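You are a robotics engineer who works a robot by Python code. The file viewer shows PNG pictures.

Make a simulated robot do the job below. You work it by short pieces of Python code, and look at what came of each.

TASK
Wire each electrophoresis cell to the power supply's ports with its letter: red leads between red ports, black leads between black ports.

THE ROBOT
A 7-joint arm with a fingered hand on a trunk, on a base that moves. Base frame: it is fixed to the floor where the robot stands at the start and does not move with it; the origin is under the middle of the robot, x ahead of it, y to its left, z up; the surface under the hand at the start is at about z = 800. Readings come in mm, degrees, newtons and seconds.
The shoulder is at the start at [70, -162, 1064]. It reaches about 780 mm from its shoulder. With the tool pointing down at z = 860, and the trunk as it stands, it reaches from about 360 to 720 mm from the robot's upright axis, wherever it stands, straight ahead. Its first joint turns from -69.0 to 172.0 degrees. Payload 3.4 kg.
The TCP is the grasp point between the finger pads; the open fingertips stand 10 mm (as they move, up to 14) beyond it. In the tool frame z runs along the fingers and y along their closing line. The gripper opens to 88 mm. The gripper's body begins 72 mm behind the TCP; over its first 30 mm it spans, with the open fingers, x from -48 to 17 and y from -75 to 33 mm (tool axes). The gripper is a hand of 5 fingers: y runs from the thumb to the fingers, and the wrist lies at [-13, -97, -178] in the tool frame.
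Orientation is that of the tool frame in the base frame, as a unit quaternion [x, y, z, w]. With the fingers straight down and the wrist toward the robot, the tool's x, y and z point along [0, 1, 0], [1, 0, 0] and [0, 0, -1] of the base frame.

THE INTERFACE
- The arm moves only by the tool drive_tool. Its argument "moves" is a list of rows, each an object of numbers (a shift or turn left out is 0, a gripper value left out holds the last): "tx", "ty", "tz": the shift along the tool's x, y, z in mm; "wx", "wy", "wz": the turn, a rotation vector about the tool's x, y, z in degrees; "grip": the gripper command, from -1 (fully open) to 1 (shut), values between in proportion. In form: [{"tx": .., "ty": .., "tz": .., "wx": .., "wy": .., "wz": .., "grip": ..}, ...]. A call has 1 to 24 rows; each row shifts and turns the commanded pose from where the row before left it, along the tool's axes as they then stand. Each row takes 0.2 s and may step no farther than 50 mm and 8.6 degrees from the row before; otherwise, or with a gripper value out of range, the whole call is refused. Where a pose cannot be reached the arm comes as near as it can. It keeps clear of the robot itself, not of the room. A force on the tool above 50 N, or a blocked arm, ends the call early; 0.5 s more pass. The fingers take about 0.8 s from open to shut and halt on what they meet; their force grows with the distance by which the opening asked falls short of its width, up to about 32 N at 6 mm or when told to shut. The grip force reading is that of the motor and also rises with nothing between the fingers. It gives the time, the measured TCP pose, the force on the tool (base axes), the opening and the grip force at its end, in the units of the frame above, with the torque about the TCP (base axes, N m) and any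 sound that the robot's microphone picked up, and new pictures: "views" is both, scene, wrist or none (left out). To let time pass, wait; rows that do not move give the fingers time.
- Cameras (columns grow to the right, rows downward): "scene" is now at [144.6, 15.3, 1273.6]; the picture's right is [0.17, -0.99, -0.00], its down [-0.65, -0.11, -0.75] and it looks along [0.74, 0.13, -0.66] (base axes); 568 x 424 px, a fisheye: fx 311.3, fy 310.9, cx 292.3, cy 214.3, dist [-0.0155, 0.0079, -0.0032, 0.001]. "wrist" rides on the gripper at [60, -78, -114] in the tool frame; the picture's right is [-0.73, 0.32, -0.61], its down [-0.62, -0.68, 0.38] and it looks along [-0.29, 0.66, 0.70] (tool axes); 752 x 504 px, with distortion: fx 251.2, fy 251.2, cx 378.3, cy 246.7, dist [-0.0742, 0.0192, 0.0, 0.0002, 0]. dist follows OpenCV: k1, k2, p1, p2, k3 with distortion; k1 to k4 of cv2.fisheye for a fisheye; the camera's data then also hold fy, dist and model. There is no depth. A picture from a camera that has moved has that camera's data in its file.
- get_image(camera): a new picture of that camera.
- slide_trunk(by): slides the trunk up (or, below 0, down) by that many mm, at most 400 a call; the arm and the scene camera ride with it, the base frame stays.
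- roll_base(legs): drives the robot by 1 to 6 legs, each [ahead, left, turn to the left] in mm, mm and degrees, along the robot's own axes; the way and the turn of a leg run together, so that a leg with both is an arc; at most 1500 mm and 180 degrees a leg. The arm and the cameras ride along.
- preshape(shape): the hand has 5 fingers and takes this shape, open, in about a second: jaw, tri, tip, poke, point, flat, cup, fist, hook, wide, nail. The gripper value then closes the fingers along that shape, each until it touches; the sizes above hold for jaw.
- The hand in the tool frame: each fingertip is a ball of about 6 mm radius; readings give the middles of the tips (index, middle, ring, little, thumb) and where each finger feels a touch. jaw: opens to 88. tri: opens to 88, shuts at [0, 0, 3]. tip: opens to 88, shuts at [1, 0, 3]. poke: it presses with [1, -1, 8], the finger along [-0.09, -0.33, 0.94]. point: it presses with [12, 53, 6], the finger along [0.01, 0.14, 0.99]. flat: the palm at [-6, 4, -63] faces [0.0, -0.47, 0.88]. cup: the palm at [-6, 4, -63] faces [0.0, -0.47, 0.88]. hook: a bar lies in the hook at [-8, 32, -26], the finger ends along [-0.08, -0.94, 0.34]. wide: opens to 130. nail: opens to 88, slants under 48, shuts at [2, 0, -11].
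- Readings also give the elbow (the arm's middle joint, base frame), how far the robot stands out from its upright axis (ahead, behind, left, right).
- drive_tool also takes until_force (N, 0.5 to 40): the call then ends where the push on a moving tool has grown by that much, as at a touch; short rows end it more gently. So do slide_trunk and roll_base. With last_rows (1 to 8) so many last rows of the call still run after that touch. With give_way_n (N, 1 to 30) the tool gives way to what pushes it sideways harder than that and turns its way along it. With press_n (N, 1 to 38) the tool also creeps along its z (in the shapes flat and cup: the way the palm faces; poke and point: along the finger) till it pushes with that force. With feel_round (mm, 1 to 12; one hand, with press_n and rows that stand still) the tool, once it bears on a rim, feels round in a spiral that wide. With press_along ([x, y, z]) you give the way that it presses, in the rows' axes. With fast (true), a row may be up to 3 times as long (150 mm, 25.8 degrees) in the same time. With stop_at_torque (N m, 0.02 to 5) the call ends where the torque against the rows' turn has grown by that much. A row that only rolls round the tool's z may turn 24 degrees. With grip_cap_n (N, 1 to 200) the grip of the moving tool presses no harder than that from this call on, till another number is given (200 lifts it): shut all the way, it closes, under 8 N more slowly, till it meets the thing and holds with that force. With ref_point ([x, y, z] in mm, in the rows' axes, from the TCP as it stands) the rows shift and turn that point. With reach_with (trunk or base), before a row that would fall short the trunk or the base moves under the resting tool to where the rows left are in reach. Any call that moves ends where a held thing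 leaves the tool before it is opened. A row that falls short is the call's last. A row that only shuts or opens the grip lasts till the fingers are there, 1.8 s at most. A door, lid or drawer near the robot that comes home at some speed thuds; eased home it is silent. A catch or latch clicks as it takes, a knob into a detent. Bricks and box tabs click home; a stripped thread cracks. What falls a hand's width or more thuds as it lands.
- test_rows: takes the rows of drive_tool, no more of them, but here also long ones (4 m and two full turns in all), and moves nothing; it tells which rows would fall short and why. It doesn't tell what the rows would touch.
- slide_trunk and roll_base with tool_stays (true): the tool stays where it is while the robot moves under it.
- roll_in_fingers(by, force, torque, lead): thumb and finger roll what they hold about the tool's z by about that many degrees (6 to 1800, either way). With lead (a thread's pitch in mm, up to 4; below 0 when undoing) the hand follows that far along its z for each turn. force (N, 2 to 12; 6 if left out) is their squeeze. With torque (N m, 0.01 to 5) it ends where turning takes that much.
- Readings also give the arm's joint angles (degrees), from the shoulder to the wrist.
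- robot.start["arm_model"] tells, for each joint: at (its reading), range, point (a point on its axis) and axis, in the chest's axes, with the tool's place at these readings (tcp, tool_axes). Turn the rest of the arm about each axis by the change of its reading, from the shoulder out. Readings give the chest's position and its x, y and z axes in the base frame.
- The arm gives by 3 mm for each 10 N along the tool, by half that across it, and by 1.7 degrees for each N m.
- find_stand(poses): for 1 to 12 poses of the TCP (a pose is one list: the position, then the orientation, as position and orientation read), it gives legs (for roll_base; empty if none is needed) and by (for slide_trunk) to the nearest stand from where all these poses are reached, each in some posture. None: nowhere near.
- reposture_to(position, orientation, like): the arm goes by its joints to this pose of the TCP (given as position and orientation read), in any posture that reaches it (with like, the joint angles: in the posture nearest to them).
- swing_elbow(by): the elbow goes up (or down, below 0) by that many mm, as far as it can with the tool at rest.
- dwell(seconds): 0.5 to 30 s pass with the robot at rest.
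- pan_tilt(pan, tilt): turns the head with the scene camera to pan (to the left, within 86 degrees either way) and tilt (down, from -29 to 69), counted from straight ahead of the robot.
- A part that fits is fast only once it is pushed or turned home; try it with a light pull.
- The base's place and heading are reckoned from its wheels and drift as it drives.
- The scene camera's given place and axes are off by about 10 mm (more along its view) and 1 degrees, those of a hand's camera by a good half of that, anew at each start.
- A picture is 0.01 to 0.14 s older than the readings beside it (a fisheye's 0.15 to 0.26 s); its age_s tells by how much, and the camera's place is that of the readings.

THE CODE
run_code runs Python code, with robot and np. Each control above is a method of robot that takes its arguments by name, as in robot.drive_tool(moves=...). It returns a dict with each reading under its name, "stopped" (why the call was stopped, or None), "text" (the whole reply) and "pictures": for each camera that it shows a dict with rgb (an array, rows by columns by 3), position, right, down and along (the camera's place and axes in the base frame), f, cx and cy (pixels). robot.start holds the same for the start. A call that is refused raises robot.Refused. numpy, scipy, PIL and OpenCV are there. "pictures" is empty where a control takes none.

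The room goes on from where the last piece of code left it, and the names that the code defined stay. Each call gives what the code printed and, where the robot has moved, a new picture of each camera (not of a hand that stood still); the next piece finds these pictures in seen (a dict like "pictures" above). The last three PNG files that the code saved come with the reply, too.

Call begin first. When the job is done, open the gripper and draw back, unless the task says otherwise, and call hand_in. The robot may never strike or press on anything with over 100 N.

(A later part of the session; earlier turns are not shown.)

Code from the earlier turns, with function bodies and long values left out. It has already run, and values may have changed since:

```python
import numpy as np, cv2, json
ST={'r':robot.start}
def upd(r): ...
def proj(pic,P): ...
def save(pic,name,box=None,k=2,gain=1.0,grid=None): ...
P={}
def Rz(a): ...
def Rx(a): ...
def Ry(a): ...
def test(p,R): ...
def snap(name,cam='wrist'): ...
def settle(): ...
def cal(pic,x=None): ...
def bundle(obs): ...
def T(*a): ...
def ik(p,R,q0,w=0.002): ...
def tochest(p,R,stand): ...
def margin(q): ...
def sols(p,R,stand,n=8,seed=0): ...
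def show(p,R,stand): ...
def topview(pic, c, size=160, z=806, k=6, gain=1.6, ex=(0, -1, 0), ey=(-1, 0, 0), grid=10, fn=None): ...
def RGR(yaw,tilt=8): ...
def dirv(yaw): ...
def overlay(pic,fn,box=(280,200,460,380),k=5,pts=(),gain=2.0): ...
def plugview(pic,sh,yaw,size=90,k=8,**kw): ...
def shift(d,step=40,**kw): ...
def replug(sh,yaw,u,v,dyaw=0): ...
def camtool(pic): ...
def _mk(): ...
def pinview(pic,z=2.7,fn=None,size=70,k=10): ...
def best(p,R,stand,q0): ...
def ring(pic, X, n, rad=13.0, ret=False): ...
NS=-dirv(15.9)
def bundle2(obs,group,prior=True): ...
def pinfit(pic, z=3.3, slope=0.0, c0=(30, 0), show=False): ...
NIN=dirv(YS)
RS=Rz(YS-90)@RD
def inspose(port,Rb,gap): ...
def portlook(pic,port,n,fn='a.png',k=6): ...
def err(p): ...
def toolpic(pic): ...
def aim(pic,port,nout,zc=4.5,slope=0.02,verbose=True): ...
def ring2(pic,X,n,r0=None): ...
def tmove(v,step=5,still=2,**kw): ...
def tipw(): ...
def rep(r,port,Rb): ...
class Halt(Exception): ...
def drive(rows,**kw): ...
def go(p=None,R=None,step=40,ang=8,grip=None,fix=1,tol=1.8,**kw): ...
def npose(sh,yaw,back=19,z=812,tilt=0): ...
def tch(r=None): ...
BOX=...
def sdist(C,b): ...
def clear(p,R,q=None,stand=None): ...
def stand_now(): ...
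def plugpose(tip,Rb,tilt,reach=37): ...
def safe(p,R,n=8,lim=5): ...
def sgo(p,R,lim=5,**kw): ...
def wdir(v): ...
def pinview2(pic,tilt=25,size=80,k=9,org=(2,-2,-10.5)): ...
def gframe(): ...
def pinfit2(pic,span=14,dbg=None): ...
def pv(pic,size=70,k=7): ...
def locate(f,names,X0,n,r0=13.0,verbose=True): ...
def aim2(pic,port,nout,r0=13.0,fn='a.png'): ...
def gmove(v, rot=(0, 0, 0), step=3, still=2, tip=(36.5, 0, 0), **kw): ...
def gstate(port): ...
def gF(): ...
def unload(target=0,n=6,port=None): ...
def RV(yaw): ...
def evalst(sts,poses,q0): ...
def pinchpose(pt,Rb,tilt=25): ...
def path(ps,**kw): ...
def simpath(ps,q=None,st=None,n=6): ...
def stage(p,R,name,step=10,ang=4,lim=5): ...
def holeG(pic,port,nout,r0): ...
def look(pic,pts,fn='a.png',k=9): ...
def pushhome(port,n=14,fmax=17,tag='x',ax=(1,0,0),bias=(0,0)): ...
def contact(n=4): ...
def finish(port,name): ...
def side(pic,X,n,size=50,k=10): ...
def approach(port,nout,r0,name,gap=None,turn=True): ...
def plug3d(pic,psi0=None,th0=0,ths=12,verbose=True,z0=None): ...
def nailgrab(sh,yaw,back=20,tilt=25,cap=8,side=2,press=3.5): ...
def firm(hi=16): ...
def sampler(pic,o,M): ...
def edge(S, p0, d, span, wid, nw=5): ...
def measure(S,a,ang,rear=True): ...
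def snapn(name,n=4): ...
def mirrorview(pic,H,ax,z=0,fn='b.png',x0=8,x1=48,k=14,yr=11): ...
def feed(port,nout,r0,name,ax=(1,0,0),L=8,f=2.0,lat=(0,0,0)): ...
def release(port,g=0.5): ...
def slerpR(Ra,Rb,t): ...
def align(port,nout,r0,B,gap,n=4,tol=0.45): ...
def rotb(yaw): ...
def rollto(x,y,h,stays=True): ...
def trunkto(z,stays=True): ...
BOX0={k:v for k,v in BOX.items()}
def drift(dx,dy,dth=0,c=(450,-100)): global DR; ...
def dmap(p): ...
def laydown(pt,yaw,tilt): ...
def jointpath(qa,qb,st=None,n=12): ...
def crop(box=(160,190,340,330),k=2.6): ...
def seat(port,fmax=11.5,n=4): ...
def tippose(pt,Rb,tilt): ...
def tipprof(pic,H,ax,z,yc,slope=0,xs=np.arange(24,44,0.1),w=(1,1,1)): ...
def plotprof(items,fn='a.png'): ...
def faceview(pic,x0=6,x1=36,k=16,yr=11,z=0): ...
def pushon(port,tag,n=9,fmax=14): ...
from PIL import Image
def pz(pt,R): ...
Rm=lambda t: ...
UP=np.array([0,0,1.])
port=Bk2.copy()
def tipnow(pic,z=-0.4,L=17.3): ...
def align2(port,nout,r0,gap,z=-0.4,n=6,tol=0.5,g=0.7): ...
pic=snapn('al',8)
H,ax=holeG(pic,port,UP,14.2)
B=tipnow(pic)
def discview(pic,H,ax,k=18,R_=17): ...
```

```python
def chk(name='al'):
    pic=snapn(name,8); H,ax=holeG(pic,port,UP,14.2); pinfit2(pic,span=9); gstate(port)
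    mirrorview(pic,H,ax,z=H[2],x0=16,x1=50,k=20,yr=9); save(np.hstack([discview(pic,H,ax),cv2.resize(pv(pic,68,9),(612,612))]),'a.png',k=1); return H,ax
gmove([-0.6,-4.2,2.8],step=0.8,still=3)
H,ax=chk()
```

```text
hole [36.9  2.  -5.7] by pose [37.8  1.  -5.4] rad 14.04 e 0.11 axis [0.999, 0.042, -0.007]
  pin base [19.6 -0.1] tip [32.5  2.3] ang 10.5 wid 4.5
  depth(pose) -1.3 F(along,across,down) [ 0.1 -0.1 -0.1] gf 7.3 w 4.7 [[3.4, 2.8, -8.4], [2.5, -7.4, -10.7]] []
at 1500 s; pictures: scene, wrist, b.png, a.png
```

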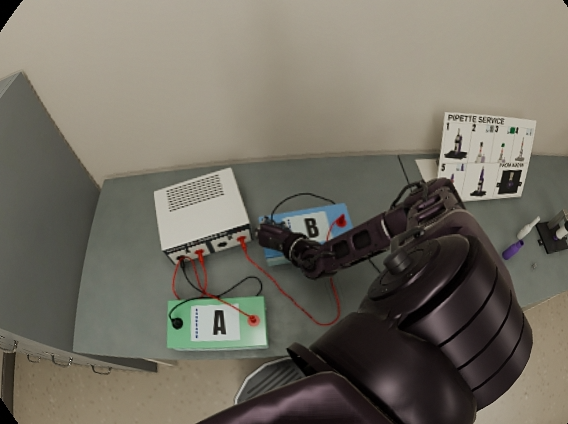

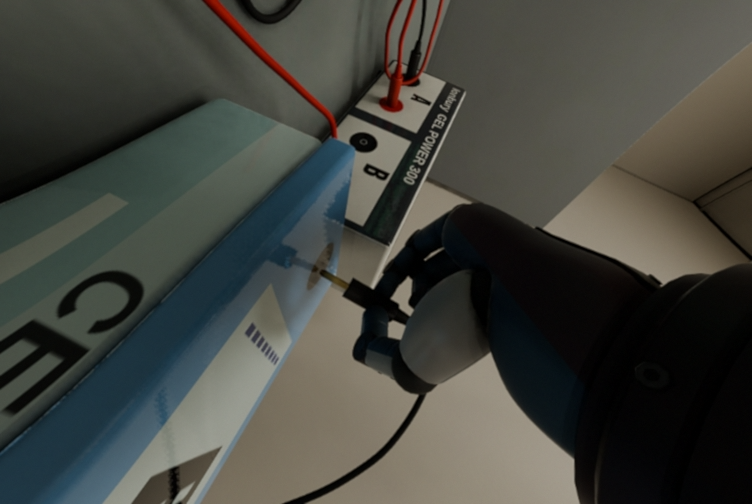

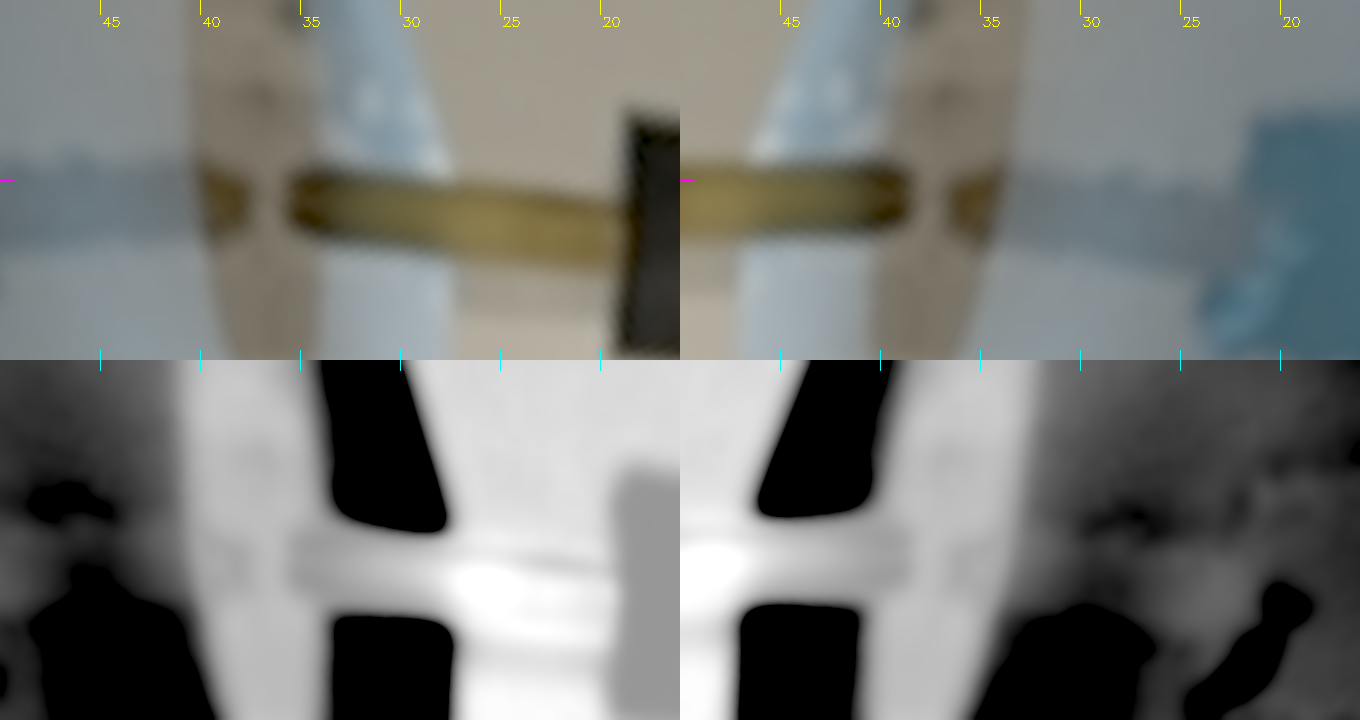

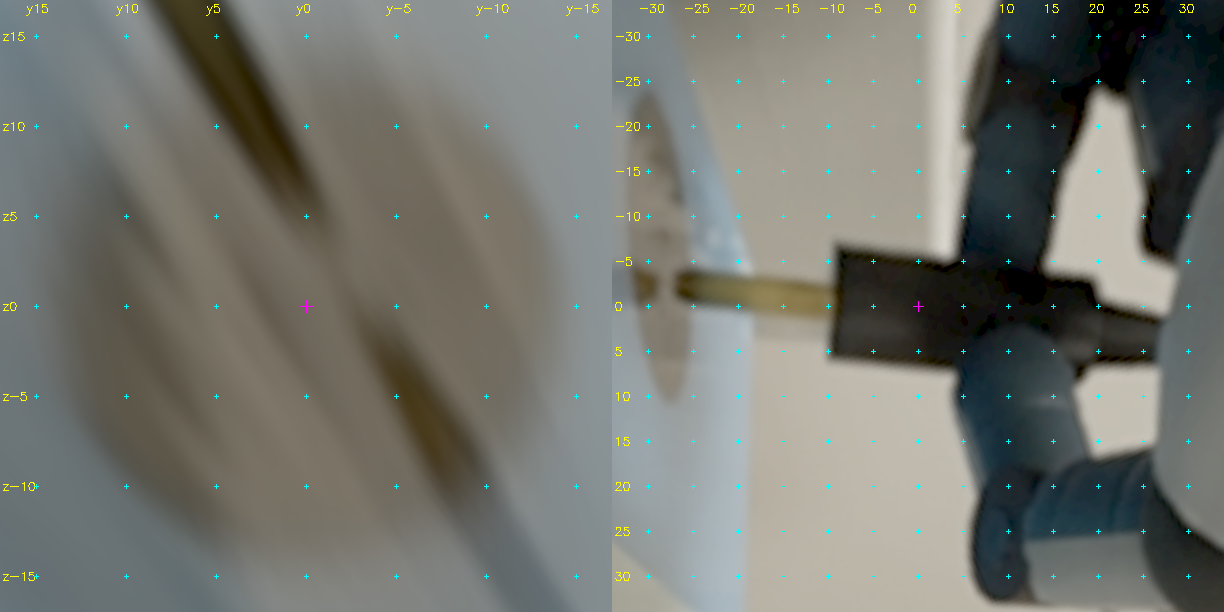

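```python
gmove([0,2.0,-1.7],step=0.9,still=2)
pic=snapn('al0',3); H,ax=holeG(pic,port,UP,14.2); v0=discview(pic,H,ax)
r=gmove(6.5*ax,step=0.7,still=0,until_force=2.0); r=drive([{},{},{}])
H,ax=chk(); save(v0,'c.png',k=1)
```

```text
hole [36.6  0.7 -2.9] by pose [37.1 -0.1 -2.6] rad 14.04 e 0.11 axis [0.999, 0.042, -0.004]
  [stop] stopped in row 9: the force on the tool changed by as much as was asked; the commanded pose now lies on the row's line, as far along as the tool got
  hole [32.  -0.1 -3.5] by pose [33.8 -0.8 -3.4] rad 13.92 e 0.08 axis [0.999, 0.045, -0.003]
  pin base [18.7 -9.7] tip [20.2  9.1] ang 85.2 wid 8.3
  depth(pose) 2.7 F(along,across,down) [-1.2  0.1 -0.2] gf 7.4 w 5.1 [[3.0, 2.7, -9.4], [3.3, -7.7, -11.9]] []
at 1504 s; pictures: scene, wrist, b.png, a.png, c.png
```

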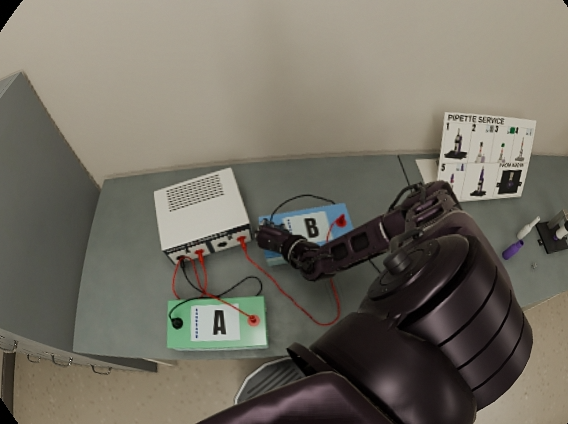

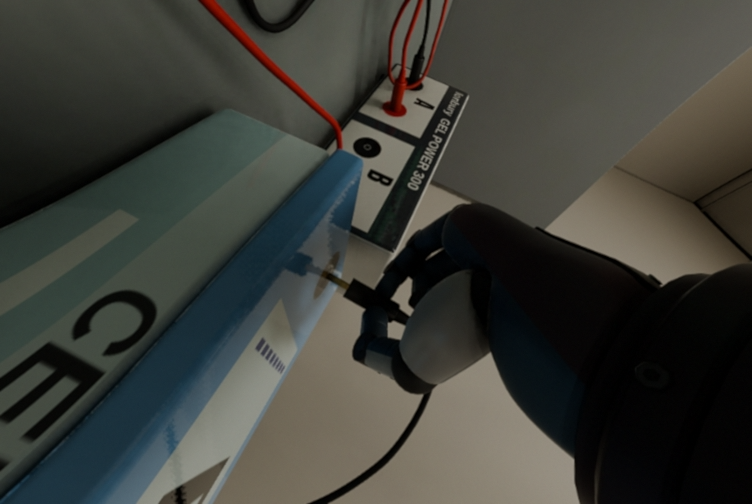

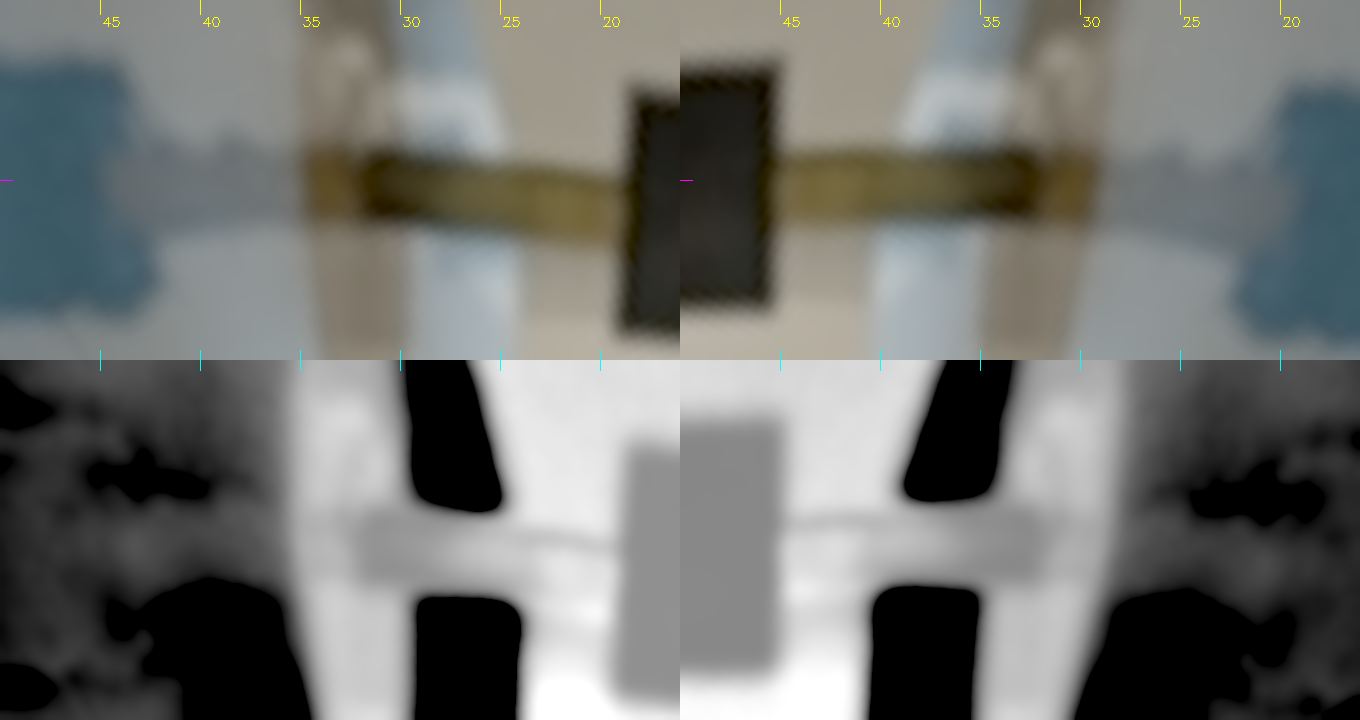

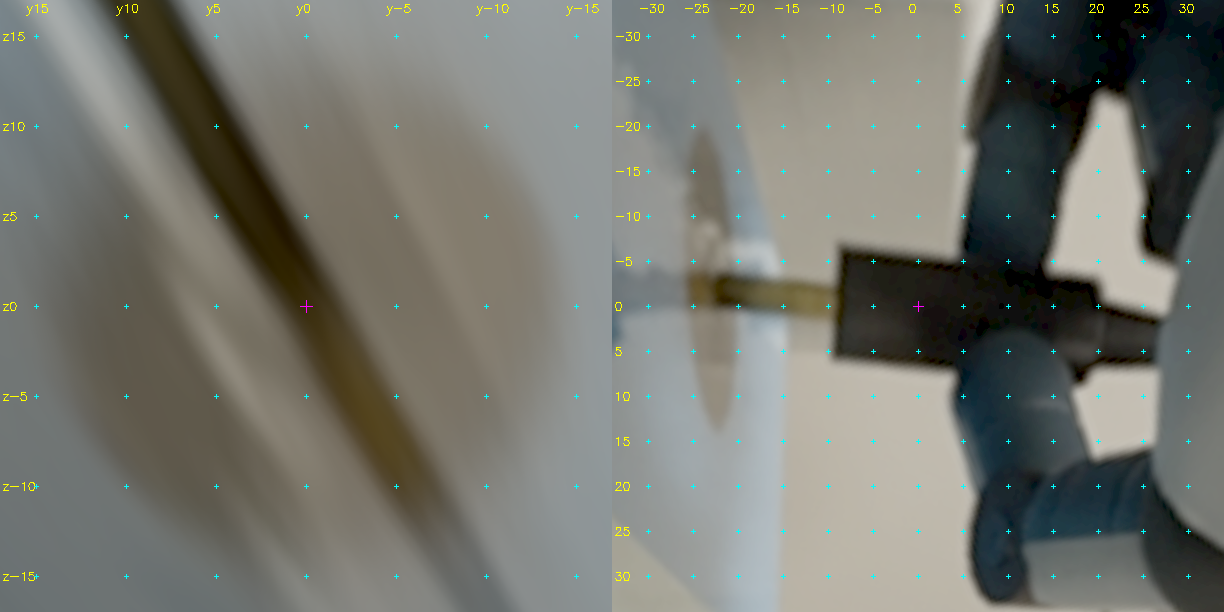

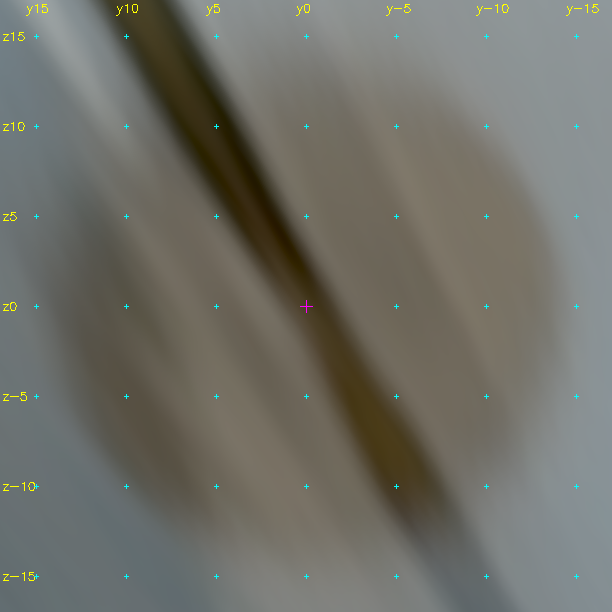

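```python
gmove([0.8,0.4,-0.5],step=0.6,still=2); r=drive([{'grip':1},{},{},{}],grip_cap_n=21); contact(2)
ok=pushon(port,'bk',n=9,fmax=14); print(ok)
```

```text
contacts G [1.7 4.5 0.9] [ 1.  -6.4 -0.5] tips [ 1.7  8.3 -0.4] [  0.2 -10.   -0.6] F [-1.7  0.  -0. ] gf 9.3 mid None
  depth(pose) 4.9 F(along,across,down) [-4.3  0.1  0.1] gf 21.2 w 4.9 [[3.2, 3.7, -9.6], [3.1, -7.8, -9.5]] []
  depth(pose) 6.3 F(along,across,down) [-7.5 -0.2  0.1] gf 20.7 w 5.0 [[2.7, 3.6, -10.3], [3.0, -7.8, -10.3]] []
  depth(pose) 6.9 F(along,across,down) [-9.7  0.1 -0.1] gf 21.2 w 5.3 [[2.9, 2.8, -9.8], [1.9, -7.5, -10.0]] []
  depth(pose) 9.3 F(along,across,down) [-10.4  -0.2  -0.6] gf 20.9 w 5.3 [[3.7, 3.9, -10.1], [3.1, -8.0, -10.6]] []
  depth(pose) 11.3 F(along,across,down) [-11.2  -0.2  -1.7] gf 20.8 w 5.2 [[3.2, 3.6, -10.4], [2.7, -7.7, -12.3]] []
  depth(pose) 12.8 F(along,across,down) [-13.7  -0.6  -2.8] gf 21.2 w 5.3 [[2.4, 3.5, -9.7], [2.3, -7.4, -10.9]] []
  depth(pose) 14.7 F(along,across,down) [-14.8  -0.2  -3.1] gf 21.3 w 5.6 [[3.0, 3.9, -9.5], [2.2, -8.0, -10.4]] []
halt
False
at 1516 s; pictures: scene, wrist, a.png
```

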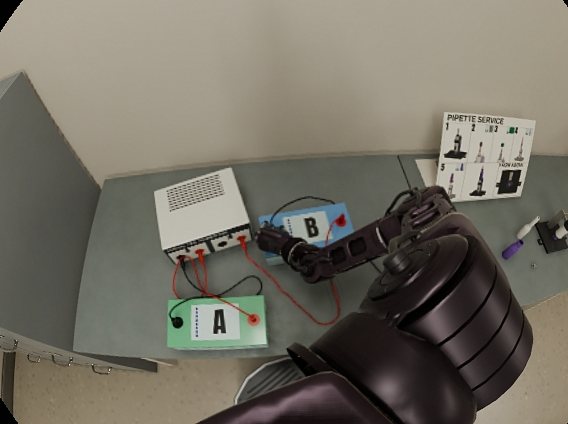

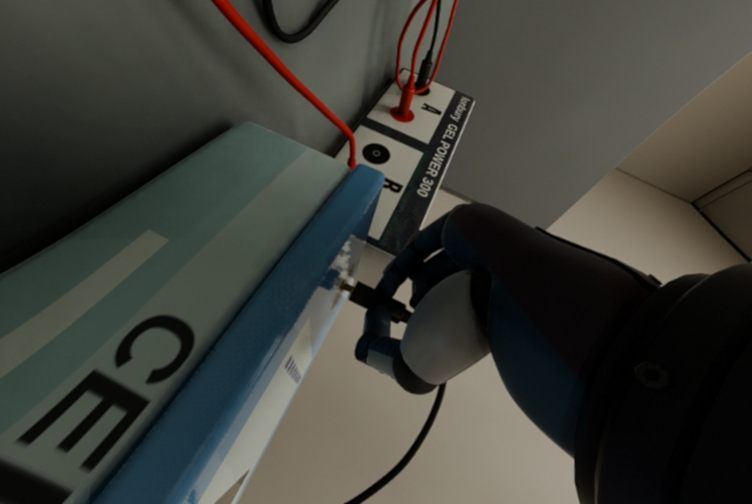

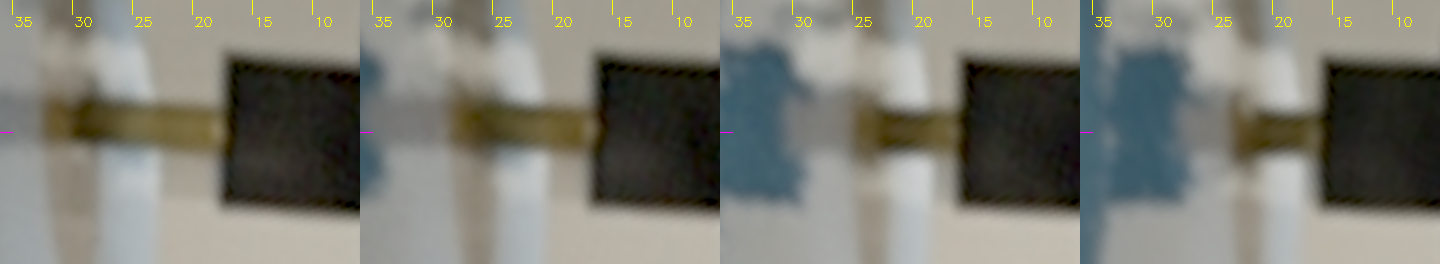

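```python
gmove([0,0,-1.2],step=0.6,still=3); gstate(port)
ok=pushhome(port,n=5,fmax=18,tag='bk',ax=ax); print(ok)
if ok: seat(port)
pic=snapn('bke'); save(faceview(pic,k=16),'b.png',k=1)
```

```text
depth(pose) 15.8 F(along,across,down) [-12.4  -0.   -1.7] gf 21.0 w 5.9 [[3.6, 3.9, -10.0], [2.4, -8.6, -11.2]] []
  depth(pose) 18.1 F(along,across,down) [-8.5 -0.3 -0.3] gf 20.8 w 5.4 [[3.4, 4.1, -9.9], [3.8, -7.2, -10.8]] ['heard: snap']
True
  depth(pose) 18.2 F(along,across,down) [-11.1  -0.   -0.8] gf 20.9 w 5.2 [[2.2, 3.9, -8.9], [2.4, -8.1, -11.1]] []
  depth(pose) 18.5 F(along,across,down) [-13.5  -0.2   0.1] gf 21.2 w 5.2 [[4.7, 4.6, -8.8], [3.1, -8.4, -11.2]] []
at 1520 s; pictures: scene, wrist, a.png, b.png
```

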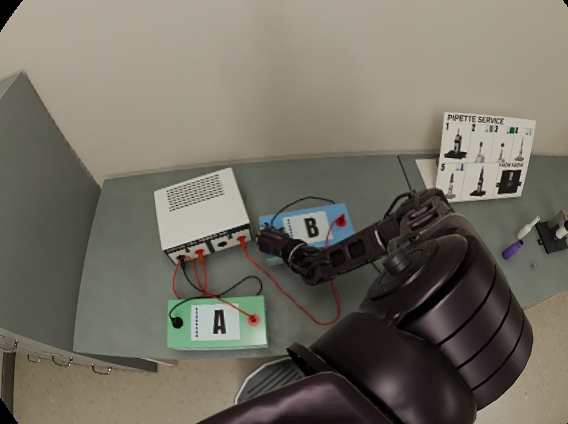

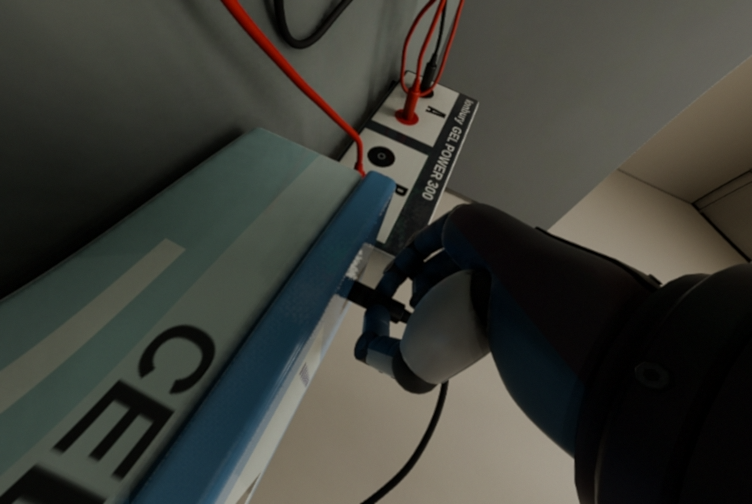

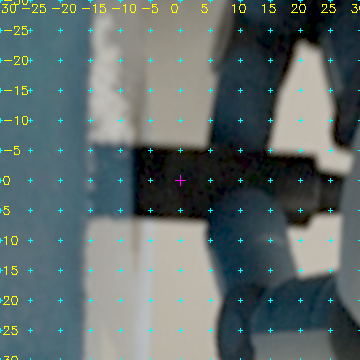

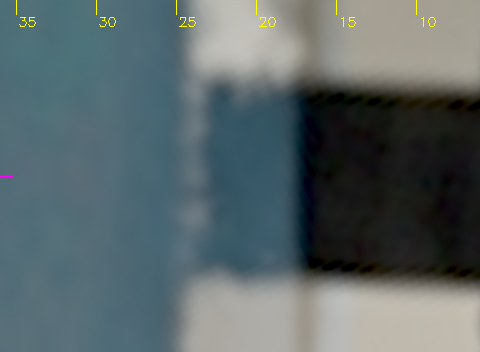

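```python
release(port,0.55)
pic=snapn('bkr'); v1=faceview(pic,k=16)
gmove([-2,0,-10],step=3); tch()
r=gmove([-6,0,-28],step=4,until_force=2); r=settle(); tch(); pic=snapn('bkr2'); v2=side(pic,port,UP)
save(v1,'a.png',k=1); save(v2,'b.png',k=1)
```

```text
depth(pose) 17.2 F(along,across,down) [-0.6  0.7 -0.7] gf 9.3 w 4.5 [[3.2, 4.9, -9.6], [3.0, -7.2, -10.3]] []
  z 895.3 w 19.6 gf 0.0 F [-0.31, 0.24, -0.5] idx [2.0, 16.2, -10.2] None th [2.3, -16.1, -12.1] None others 
  z 896.6 w 19.6 gf 0.0 F [0.05, 0.28, 0.0] idx [2.0, 16.2, -10.2] None th [2.3, -16.1, -12.1] None others 
  z 903.5 w 19.6 gf 0.0 F [-0.25, 0.23, 0.13] idx [2.0, 16.2, -10.2] None th [2.3, -16.1, -12.1] None others
at 1533 s; pictures: scene, wrist, a.png, b.png
```

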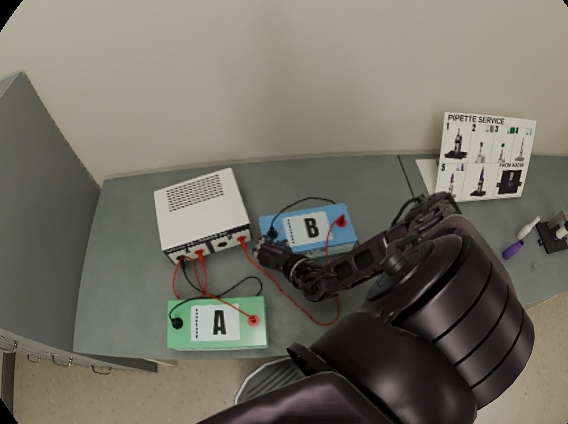

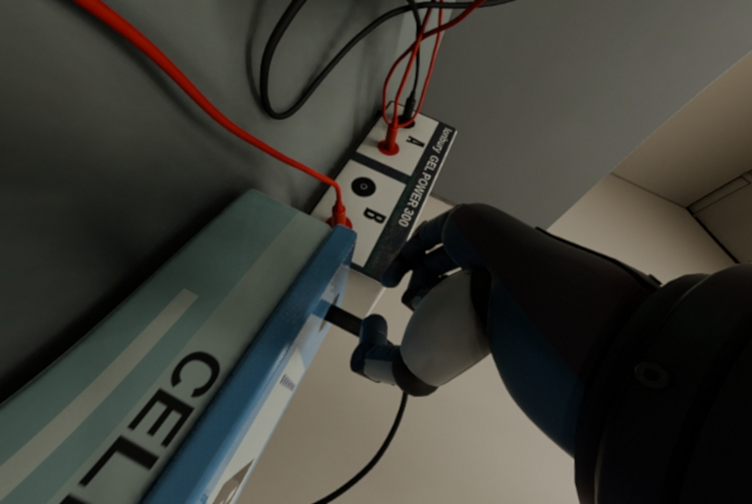

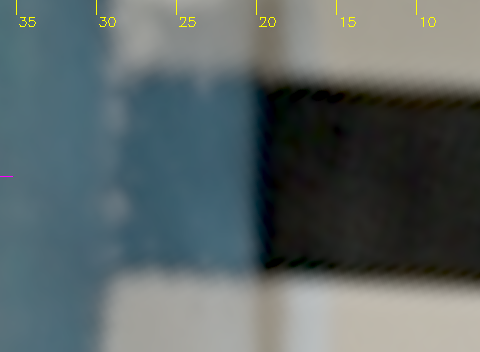

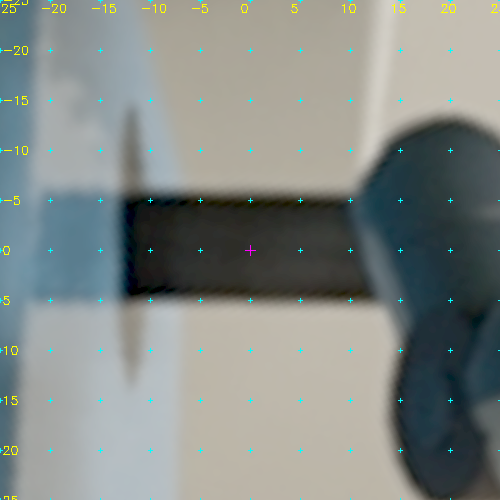

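```python
r=shift([-25,0,25],step=6,until_force=2); r=shift([0,0,80],step=12,until_force=2); r=settle(); tch()
BOX['Bkplug']=((port[0],port[1]),0,(6,6),922); BOX0['Bkplug']=((442.5,-279.3),0,(6,6),922)
tgt=[pinchpose((330,-430,1020),slerpR(RV(0),rotb(90),.5),25),pinchpose((300,-560,960),rotb(90),25)]
simpath(tgt,n=4)
path(tgt,step=25); pic=snap('h0'); sc=snap('top','scene')
topview(pic,(380,-560),560,z=804,k=1.7,grid=50,fn='a.png')
```

```text
z 1007.6 w 19.6 gf 0.0 F [-0.24, -0.09, 0.09] idx [2.0, 16.2, -10.2] None th [2.3, -16.1, -12.1] None others 
   [ 337.4 -430.4 1012. ] [0, 85, -81, 129, -55, -69, 109] margin 12 {}
   [ 302.  -557.4  949.6] [-65, 69, -11, 104, -64, -33, 171] margin -45 {}
at [337.7, -430.8, 1013.6] q [-4.0, 85.0, -78.0, 129.0, -56.0, -68.0, 108.0] clear {}
at [301.7, -557.1, 948.5] q [-66.0, 34.0, 28.0, 104.0, 90.0, -12.0, -9.0] clear {}
at 1547 s; pictures: scene, wrist, a.png
```

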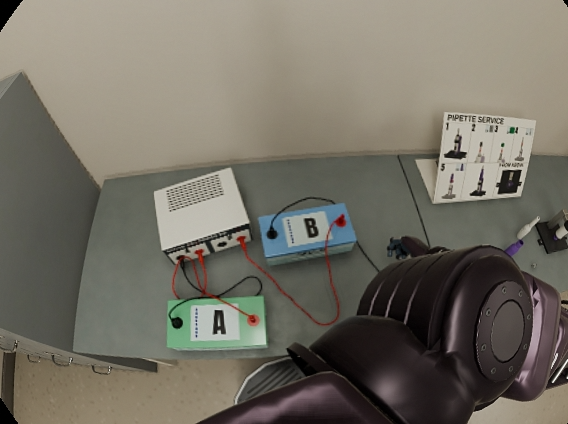

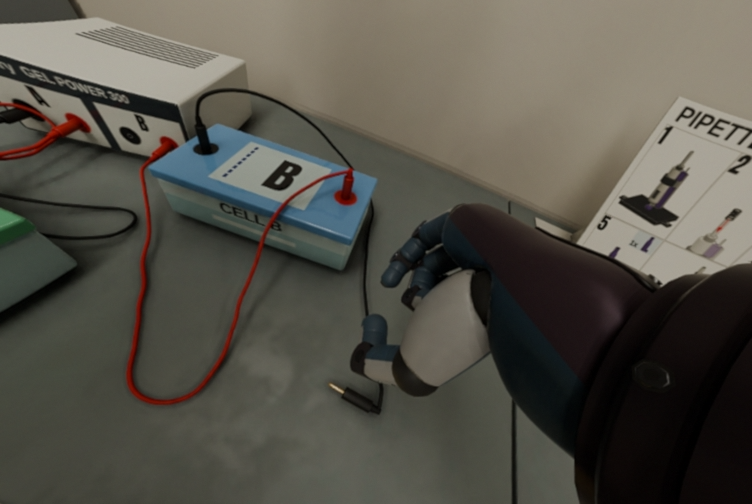

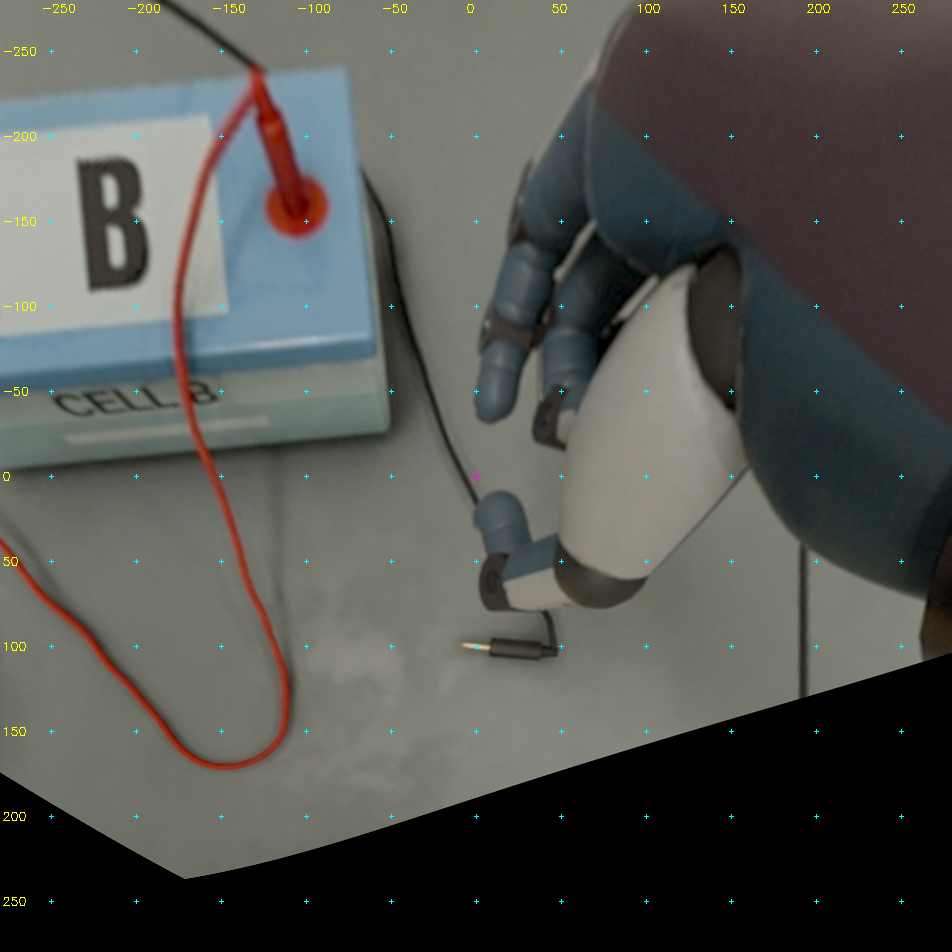

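```python
sh=np.array([279,-569,806.]); yw=86
SBk1=dmap(np.array([441,-143.5,841.5])); print(SBk1,NS,NIN,RS)
nin=dirv(15.75)
ins=[pinchpose(SBk1-nin*18,RS@Rx(3),25)]
pk=[npose(sh,yw,21,806,25)]
for st in [(-85,-200,0,1350),(-85,-120,-10,1300),(-85,-50,-15,1250),(-100,20,-15,1250)]:
    evalst([st],pk,np.array([-20,45,-10,60,20,20,60.]))
for st in [(-105,80,3,1395),(-85,-50,0,1395),(-85,-120,0,1395),(-85,-120,15,1395),(-85,-50,15,1395),(-85,-200,20,1395)]:
    evalst([st],ins,np.array([20,10,0,80,-20,0,120.])); 
print([ (n,np.round(P[n]['st']['joint angles']).tolist(),P[n]['st']['robot x, y, heading'],P[n]['st']['chest position'][2],P[n]['st']['position']) for n in P if abs(P[n]['st']['position'][2]-833)<8 and P[n]['st']['position'][0]>380 and P[n]['st']['position'][1]>-260][-6:])
```

```text
[ 436.  -163.5  841.5] [-1.  -0.3 -0. ] [1.  0.3 0. ] [[ 1.   0.3  0. ]
 [ 0.3 -1.   0. ]
 [ 0.   0.  -1. ]]
(-85, -200, 0, 1350)
     (50, [7, 55, -50, 52, -16, 26, 103], {})
(-85, -120, -10, 1300)
     (36, [26, 51, -52, 38, -39, 43, 116], {})
(-85, -50, -15, 1250)
     (-9, [45, 43, -53, 12, -49, 61, 112], {})
(-100, 20, -15, 1250)
     (-60, [47, 46, -54, 12, -49, 59, 113], {})
(-105, 80, 3, 1395)
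     (29, [14, 6, -1, 57, -33, -46, 105], {'PS': (13, 13), 'SBrplug': (9, 1)})
(-85, -50, 0, 1395)
     (11, [13, -12, -2, 56, -54, -50, 114], {'PS': (13, 13), 'SBrplug': (9, 1)})
(-85, -120, 0, 1395)
     (10, [19, -13, -17, 45, -53, -57, 129], {'PS': (13, 13), 'SBrplug': (9, 1)})
(-85, -120, 15, 1395)
     (17, [10, -6, -6, 62, -48, -62, 124], {'PS': (13, 13), 'SBrplug': (9, 1)})
(-85, -50, 15, 1395)
     (20, [6, -3, 4, 69, -44, -56, 114], {'PS': (13, 13), 'SBrplug': (9, 1)})
(-85, -200, 20, 1395)
     (12, [16, -11, -5, 52, -54, -65, 133], {'PS': (13, 13), 'SBrplug': (9, 1)})
Traceback (most recent call last):
  File "code247", line 10, in <module>
    print([ (n,np.round(P[n]['st']['joint angles']).tolist(),P[n]['st']['robot x, y, heading'],P[n]['st']['chest position'][2],P[n]['st']['position']) for n in P if abs(P[n]['st']['position'][2]-833)<8 and P[n]['st']['position'][0]>380 and P[n]['st']['position'][1]>-260][-6:])
                                                                                                                                                                         ~~~~^^^^^^
KeyError: 'st'
at 1547 s; pictures: none, as the robot has not moved
```

```python
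rollto(-85,-200,0)
print(ST['r']['chest position'])
pic=snap('h0'); r=upd(robot.pan_tilt(pan=-12,tilt=55)); 
Image.fromarray(plugview(pic,sh,yw,size=140,k=5)).save('a.png')
```

```text
base [-86.6, -196.3, 0.3] tcp [300.9, -551.0, 949.0] q [-13.0, 52.0, -4.0, 84.0, 89.0, -38.0, -17.0] elbow [-31.8, -605.7, 1211.5]
[-88.9, -200.3, 1402.2]
at 1555 s; pictures: scene, wrist, a.png
```

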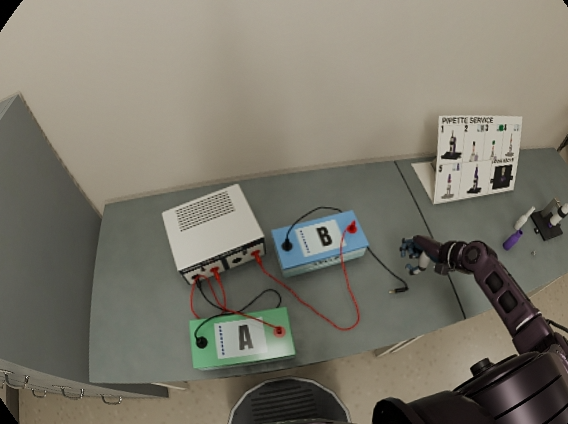

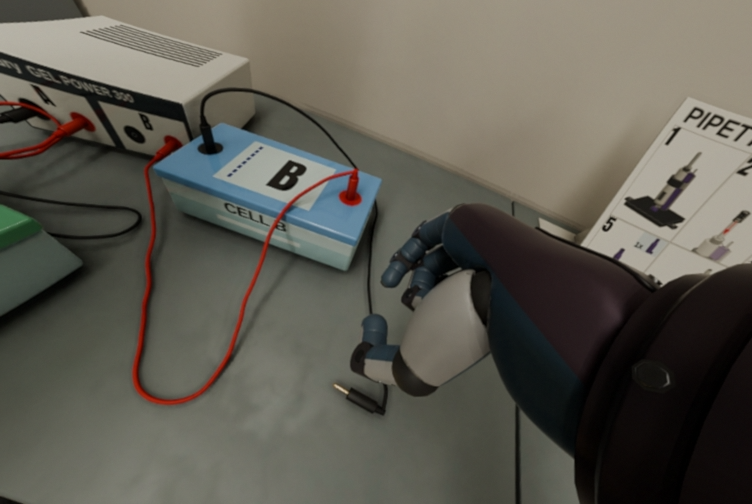

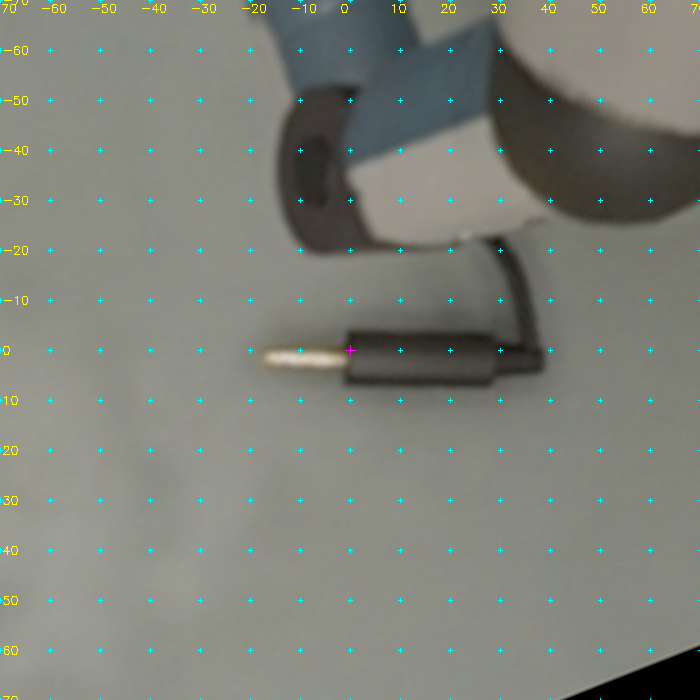

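```python
sh,yw=replug(sh,yw,-0.7,1.7,-0.5)
RY=lambda y:rotb(y)@Ry(25)
car=[pz((330,-570,950),RY(85)),pz((440,-500,1100),RY(75)),pz((450,-360,1180),RY(60)),pz((370,-280,1130),RY(50))]
st=stand_now()
for zc in (1340,1450):
    print(zc); simpath([npose(sh,yw,20,830,25),npose(sh,yw,20,806,25)]+car,st=(st[0],st[1],st[2],zc),n=3)
trunkto(1340)
sgo(*npose(sh,yw,20,832,25),step=15); pic=snap('h2')
Image.fromarray(plugview(pic,sh,yw)).save('a.png')
```

```text
1340
   [ 276.  -585.3  819.2] [-11, 43, 1, 65, 98, -39, -39] margin 42 {'table': (25, 13)}
   [ 276.  -585.3  795.2] [-6, 39, 1, 57, 99, -41, -47] margin 40 {'table': (1, 13)}
   [ 332.2 -567.6  939.6] [-11, 56, 1, 89, 83, -41, -2] margin 40 {}
   [ 442.6 -498.  1089.6] [21, 52, -10, 101, 56, -66, 39] margin 15 {}
   [ 453.  -358.7 1169.6] [68, 54, -65, 118, 44, -80, 98] margin 1 {}
   [ 373.2 -279.3 1119.6] [108, 33, -127, 133, 41, -80, 161] margin 1 {}
1450
   [ 276.  -585.3  819.2] [16, 30, 7, 12, 105, -47, -84] margin -20 {'table': (25, 13)}
   [ 276.  -585.3  795.2] [15, 28, 8, 12, 105, -44, -86] margin -37 {'table': (1, 13)}
   [ 332.2 -567.6  939.6] [0, 40, -3, 63, 88, -41, -30] margin -6 {}
   [ 442.6 -498.  1089.6] [13, 39, -5, 89, 49, -57, 25] margin 24 {}
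   [ 453.  -358.7 1169.6] [29, 36, -30, 112, 21, -80, 76] margin 1 {}
   [ 373.2 -279.3 1119.6] [89, 31, -130, 123, 23, -80, 165] margin 1 {}
chest [-87.6, -200.9, 1340.5] tcp [300.7, -550.4, 948.5] q [-21.0, 61.0, 3.0, 96.0, 88.0, -38.0, -4.0] elbow [-41.5, -629.0, 1191.5]
at [276.5, -585.4, 820.9] q [-11.0, 43.0, 1.0, 66.0, 98.0, -39.0, -39.0] clear {}
at 1559 s; pictures: scene, wrist, a.png
```

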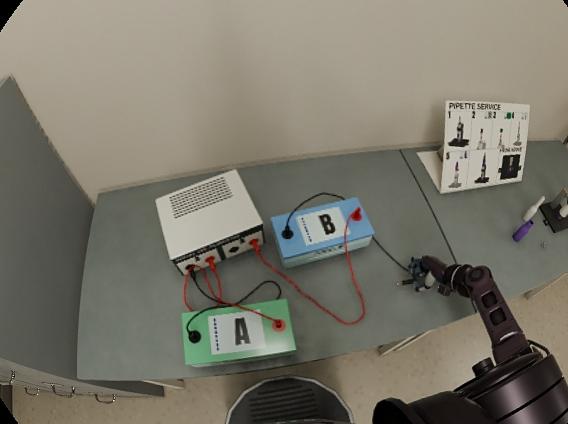

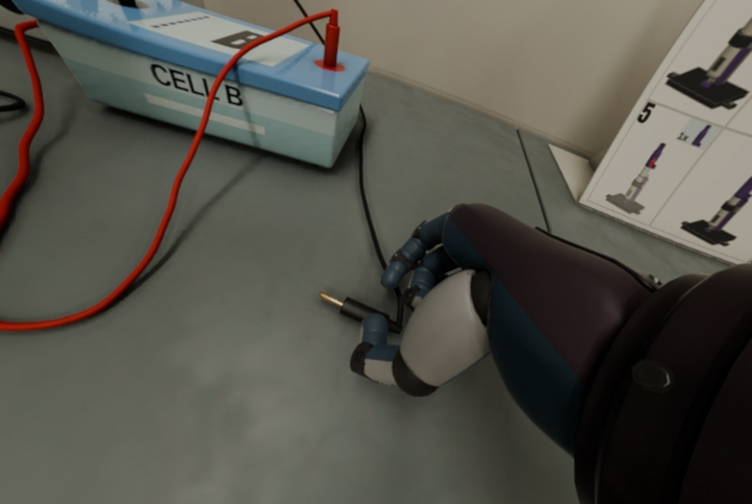

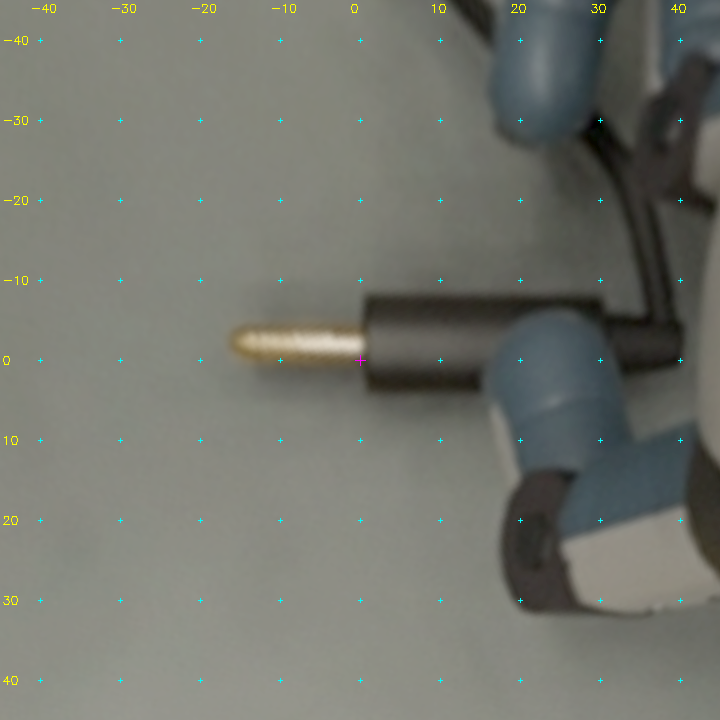

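```python
sh,yw=replug(sh,yw,0.7,-2.2,0)
RP=lambda y,a:rotb(y)@Rx(a)@Ry(25)
print((rotb(90)@Rx(-30))[:,2],(rotb(90)@Rx(30))[:,2])
st=stand_now()
for a in (-30,):
  car=[pz((330,-570,950),RP(85,a/2)),pz((440,-500,1100),RP(80,a)),pz((470,-370,1180),RP(75,a)),pz((400,-280,1150),RP(70,a))]
  simpath(car,st=(st[0],st[1],st[2],1450),n=3)
  for s in [(-95,-60,0,1450),(-105,80,3,1450)]:
      evalst([s],[car[-1],pz((350,-260,1060),RP(55,-10)),pz((360,-200,980),RP(30,0))],np.array([20,10,0,90,20,-40,50.]))
```

```text
[ 0.5  0.  -0.9] [-0.5  0.  -0.9]
   [ 334.8 -567.8  940.5] [-5, 33, 8, 61, 104, -38, -58] margin 25 {}
   [ 447.3 -498.6 1092. ] [0, 29, 8, 91, 63, -29, -14] margin 51 {}
   [ 477.4 -369.3 1172. ] [10, 2, 9, 111, 18, -51, 7] margin 25 {}
   [ 407.4 -279.9 1142. ] [-7, -17, 1, 121, -3, -43, 8] margin 6 {}
(-95, -60, 0, 1450)
     (26, [-6, 26, -2, 118, 7, -39, 43], {})
     (25, [-9, 25, -12, 116, -7, -56, 69], {})
     (19, [-4, -1, -11, 96, -33, -62, 87], {})
(-105, 80, 3, 1450)
     (43, [-8, 31, 22, 101, 51, -34, 4], {})
     (35, [-12, 24, 18, 104, 24, -46, 35], {})
     (27, [-5, 13, 6, 95, -12, -54, 75], {})
at 1559 s; pictures: none, as the robot has not moved
```

```python
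nailgrab(sh,yw,back=20,tilt=25); firm(); contact(3)
pic=snap('g2'); plug3d(pic); save(np.hstack([pv(P['g0']),pv(pic)]),'a.png',k=1)
```

```text
z 805.1 w 19.6 gf 0.1 F [0.14, 0.3, -0.31] idx [2.0, 16.2, -10.2] None th [2.3, -16.1, -12.1] None others 
  [stop] stopped in row 9: the force on the tool changed by as much as was asked; the commanded pose now lies on the row's line, as far along as the tool got
  z 797.2 w 19.6 gf 0.1 F [-0.4, 0.0, 0.6] idx [2.0, 16.2, -10.2] None th [2.3, -16.1, -12.1] None others 
  z 796.7 w 20.2 gf 0.1 F [-0.13, 0.14, 1.92] idx [2.4, 15.5, -10.3] [-1.6, 11.6, -5.8] th [2.3, -16.1, -12.1] None others 
  z 796.5 w 10.2 gf 5.1 F [0.74, -0.05, 3.28] idx [2.9, 10.3, -9.9] [3.9, 6.6, -11.0] th [2.1, -12.0, -12.1] [1.1, -8.6, -9.9] others 
  z 804.8 w 9.5 gf 3.8 F [0.1, 0.16, -0.04] idx [2.8, 9.6, -11.2] [2.7, 5.3, -10.0] th [2.1, -12.0, -12.1] [0.1, -6.5, -11.2] others 
  z 804.8 w 8.7 gf 3.9 F [0.24, -0.2, 0.0] idx [2.9, 8.5, -9.3] [4.0, 4.6, -9.6] th [2.1, -12.0, -12.1] [0.0, -7.0, -11.1] others 
  z 804.8 w 7.9 gf 7.4 F [-0.13, 0.17, -0.3] idx [3.2, 8.8, -10.6] [3.0, 5.0, -9.8] th [2.0, -11.1, -11.8] [1.3, -8.2, -11.6] others 
  contacts G [0.8 7.  0.2] [-1.  -5.1 -0.5] tips [ 1.  10.8 -0.6] [-0.5 -9.1 -1.2] F [-0.5 -0.3  0. ] gf 7.0 mid None
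  pin base [18.1  2.4] tip [34.9  5. ] ang 8.9 wid 4.9
  plug pitch 9.4 yaw 1.1 (fingers -1.1) shoulder 17.9 tip [34.1  1.4 -5.7] pinch [ 0.   0.7 -0.1]
at 1571 s; pictures: scene, wrist, a.png
```

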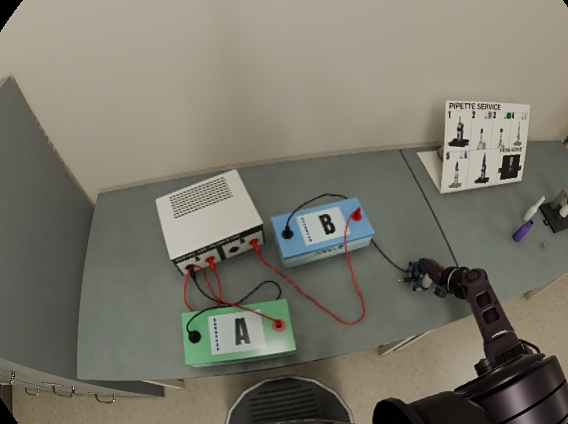

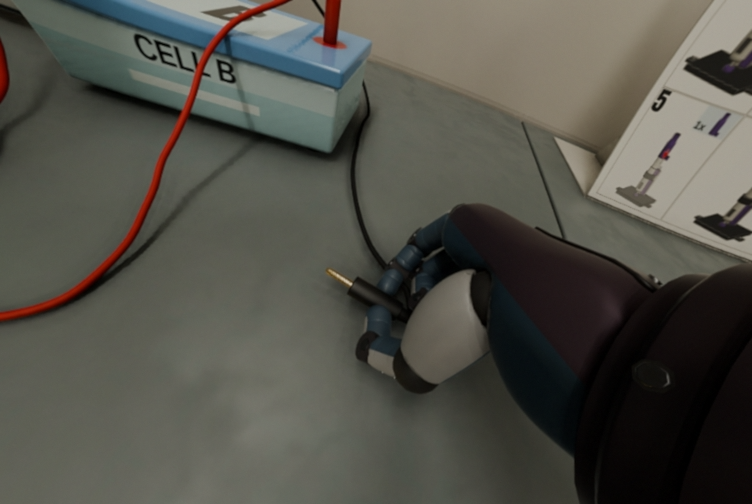

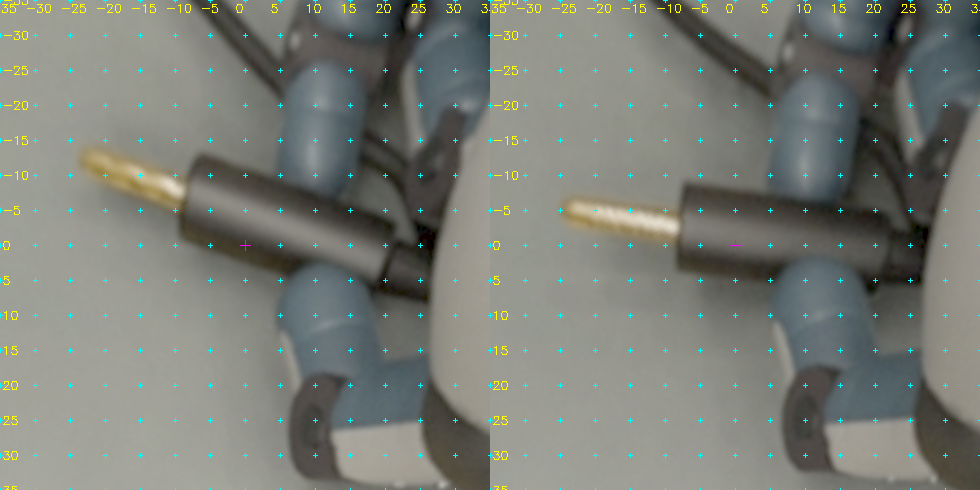

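```python
ims=[];cs=[]
stage(*car[0],'c0',step=14); trunkto(1445); cs.append(snap('s','scene')['rgb'][100:360,190:490])
stage(*car[1],'c1',step=14); cs.append(snap('s','scene')['rgb'][100:360,190:490])
save(np.hstack(ims),'a.png',k=1); save(np.hstack(cs),'b.png',k=2.6,gain=1.3)
```

```text
at [335.3, -567.5, 940.8] q [-18.0, 49.0, 8.0, 90.0, 94.0, -30.0, -24.0] clear {}
  z 940.8 w 7.3 gf 7.2 F [0.14, 0.19, -0.02] idx [3.2, 8.8, -10.6] [2.0, 4.7, -10.6] th [2.0, -11.1, -11.8] [0.7, -7.0, -10.8] others 
  pin base [17.9  1.7] tip [35.2  3.8] ang 7.1 wid 5.1
chest [-88.7, -200.7, 1446.0] tcp [335.5, -567.2, 940.3] q [-5.0, 34.0, 8.0, 63.0, 104.0, -37.0, -57.0] elbow [-11.0, -532.5, 1189.5]
at [449.2, -498.0, 1092.1] q [0.0, 34.0, 2.0, 92.0, 61.0, -24.0, -6.0] clear {}
  z 1092.1 w 7.0 gf 7.0 F [-0.23, 0.07, -0.11] idx [3.2, 8.8, -10.6] [2.5, 4.1, -10.4] th [2.0, -11.1, -11.8] [1.2, -5.9, -11.6] others 
  pin base [18.4  2. ] tip [35.4  4.2] ang 7.4 wid 4.5
at 1582 s; pictures: scene, wrist, a.png, b.png
```

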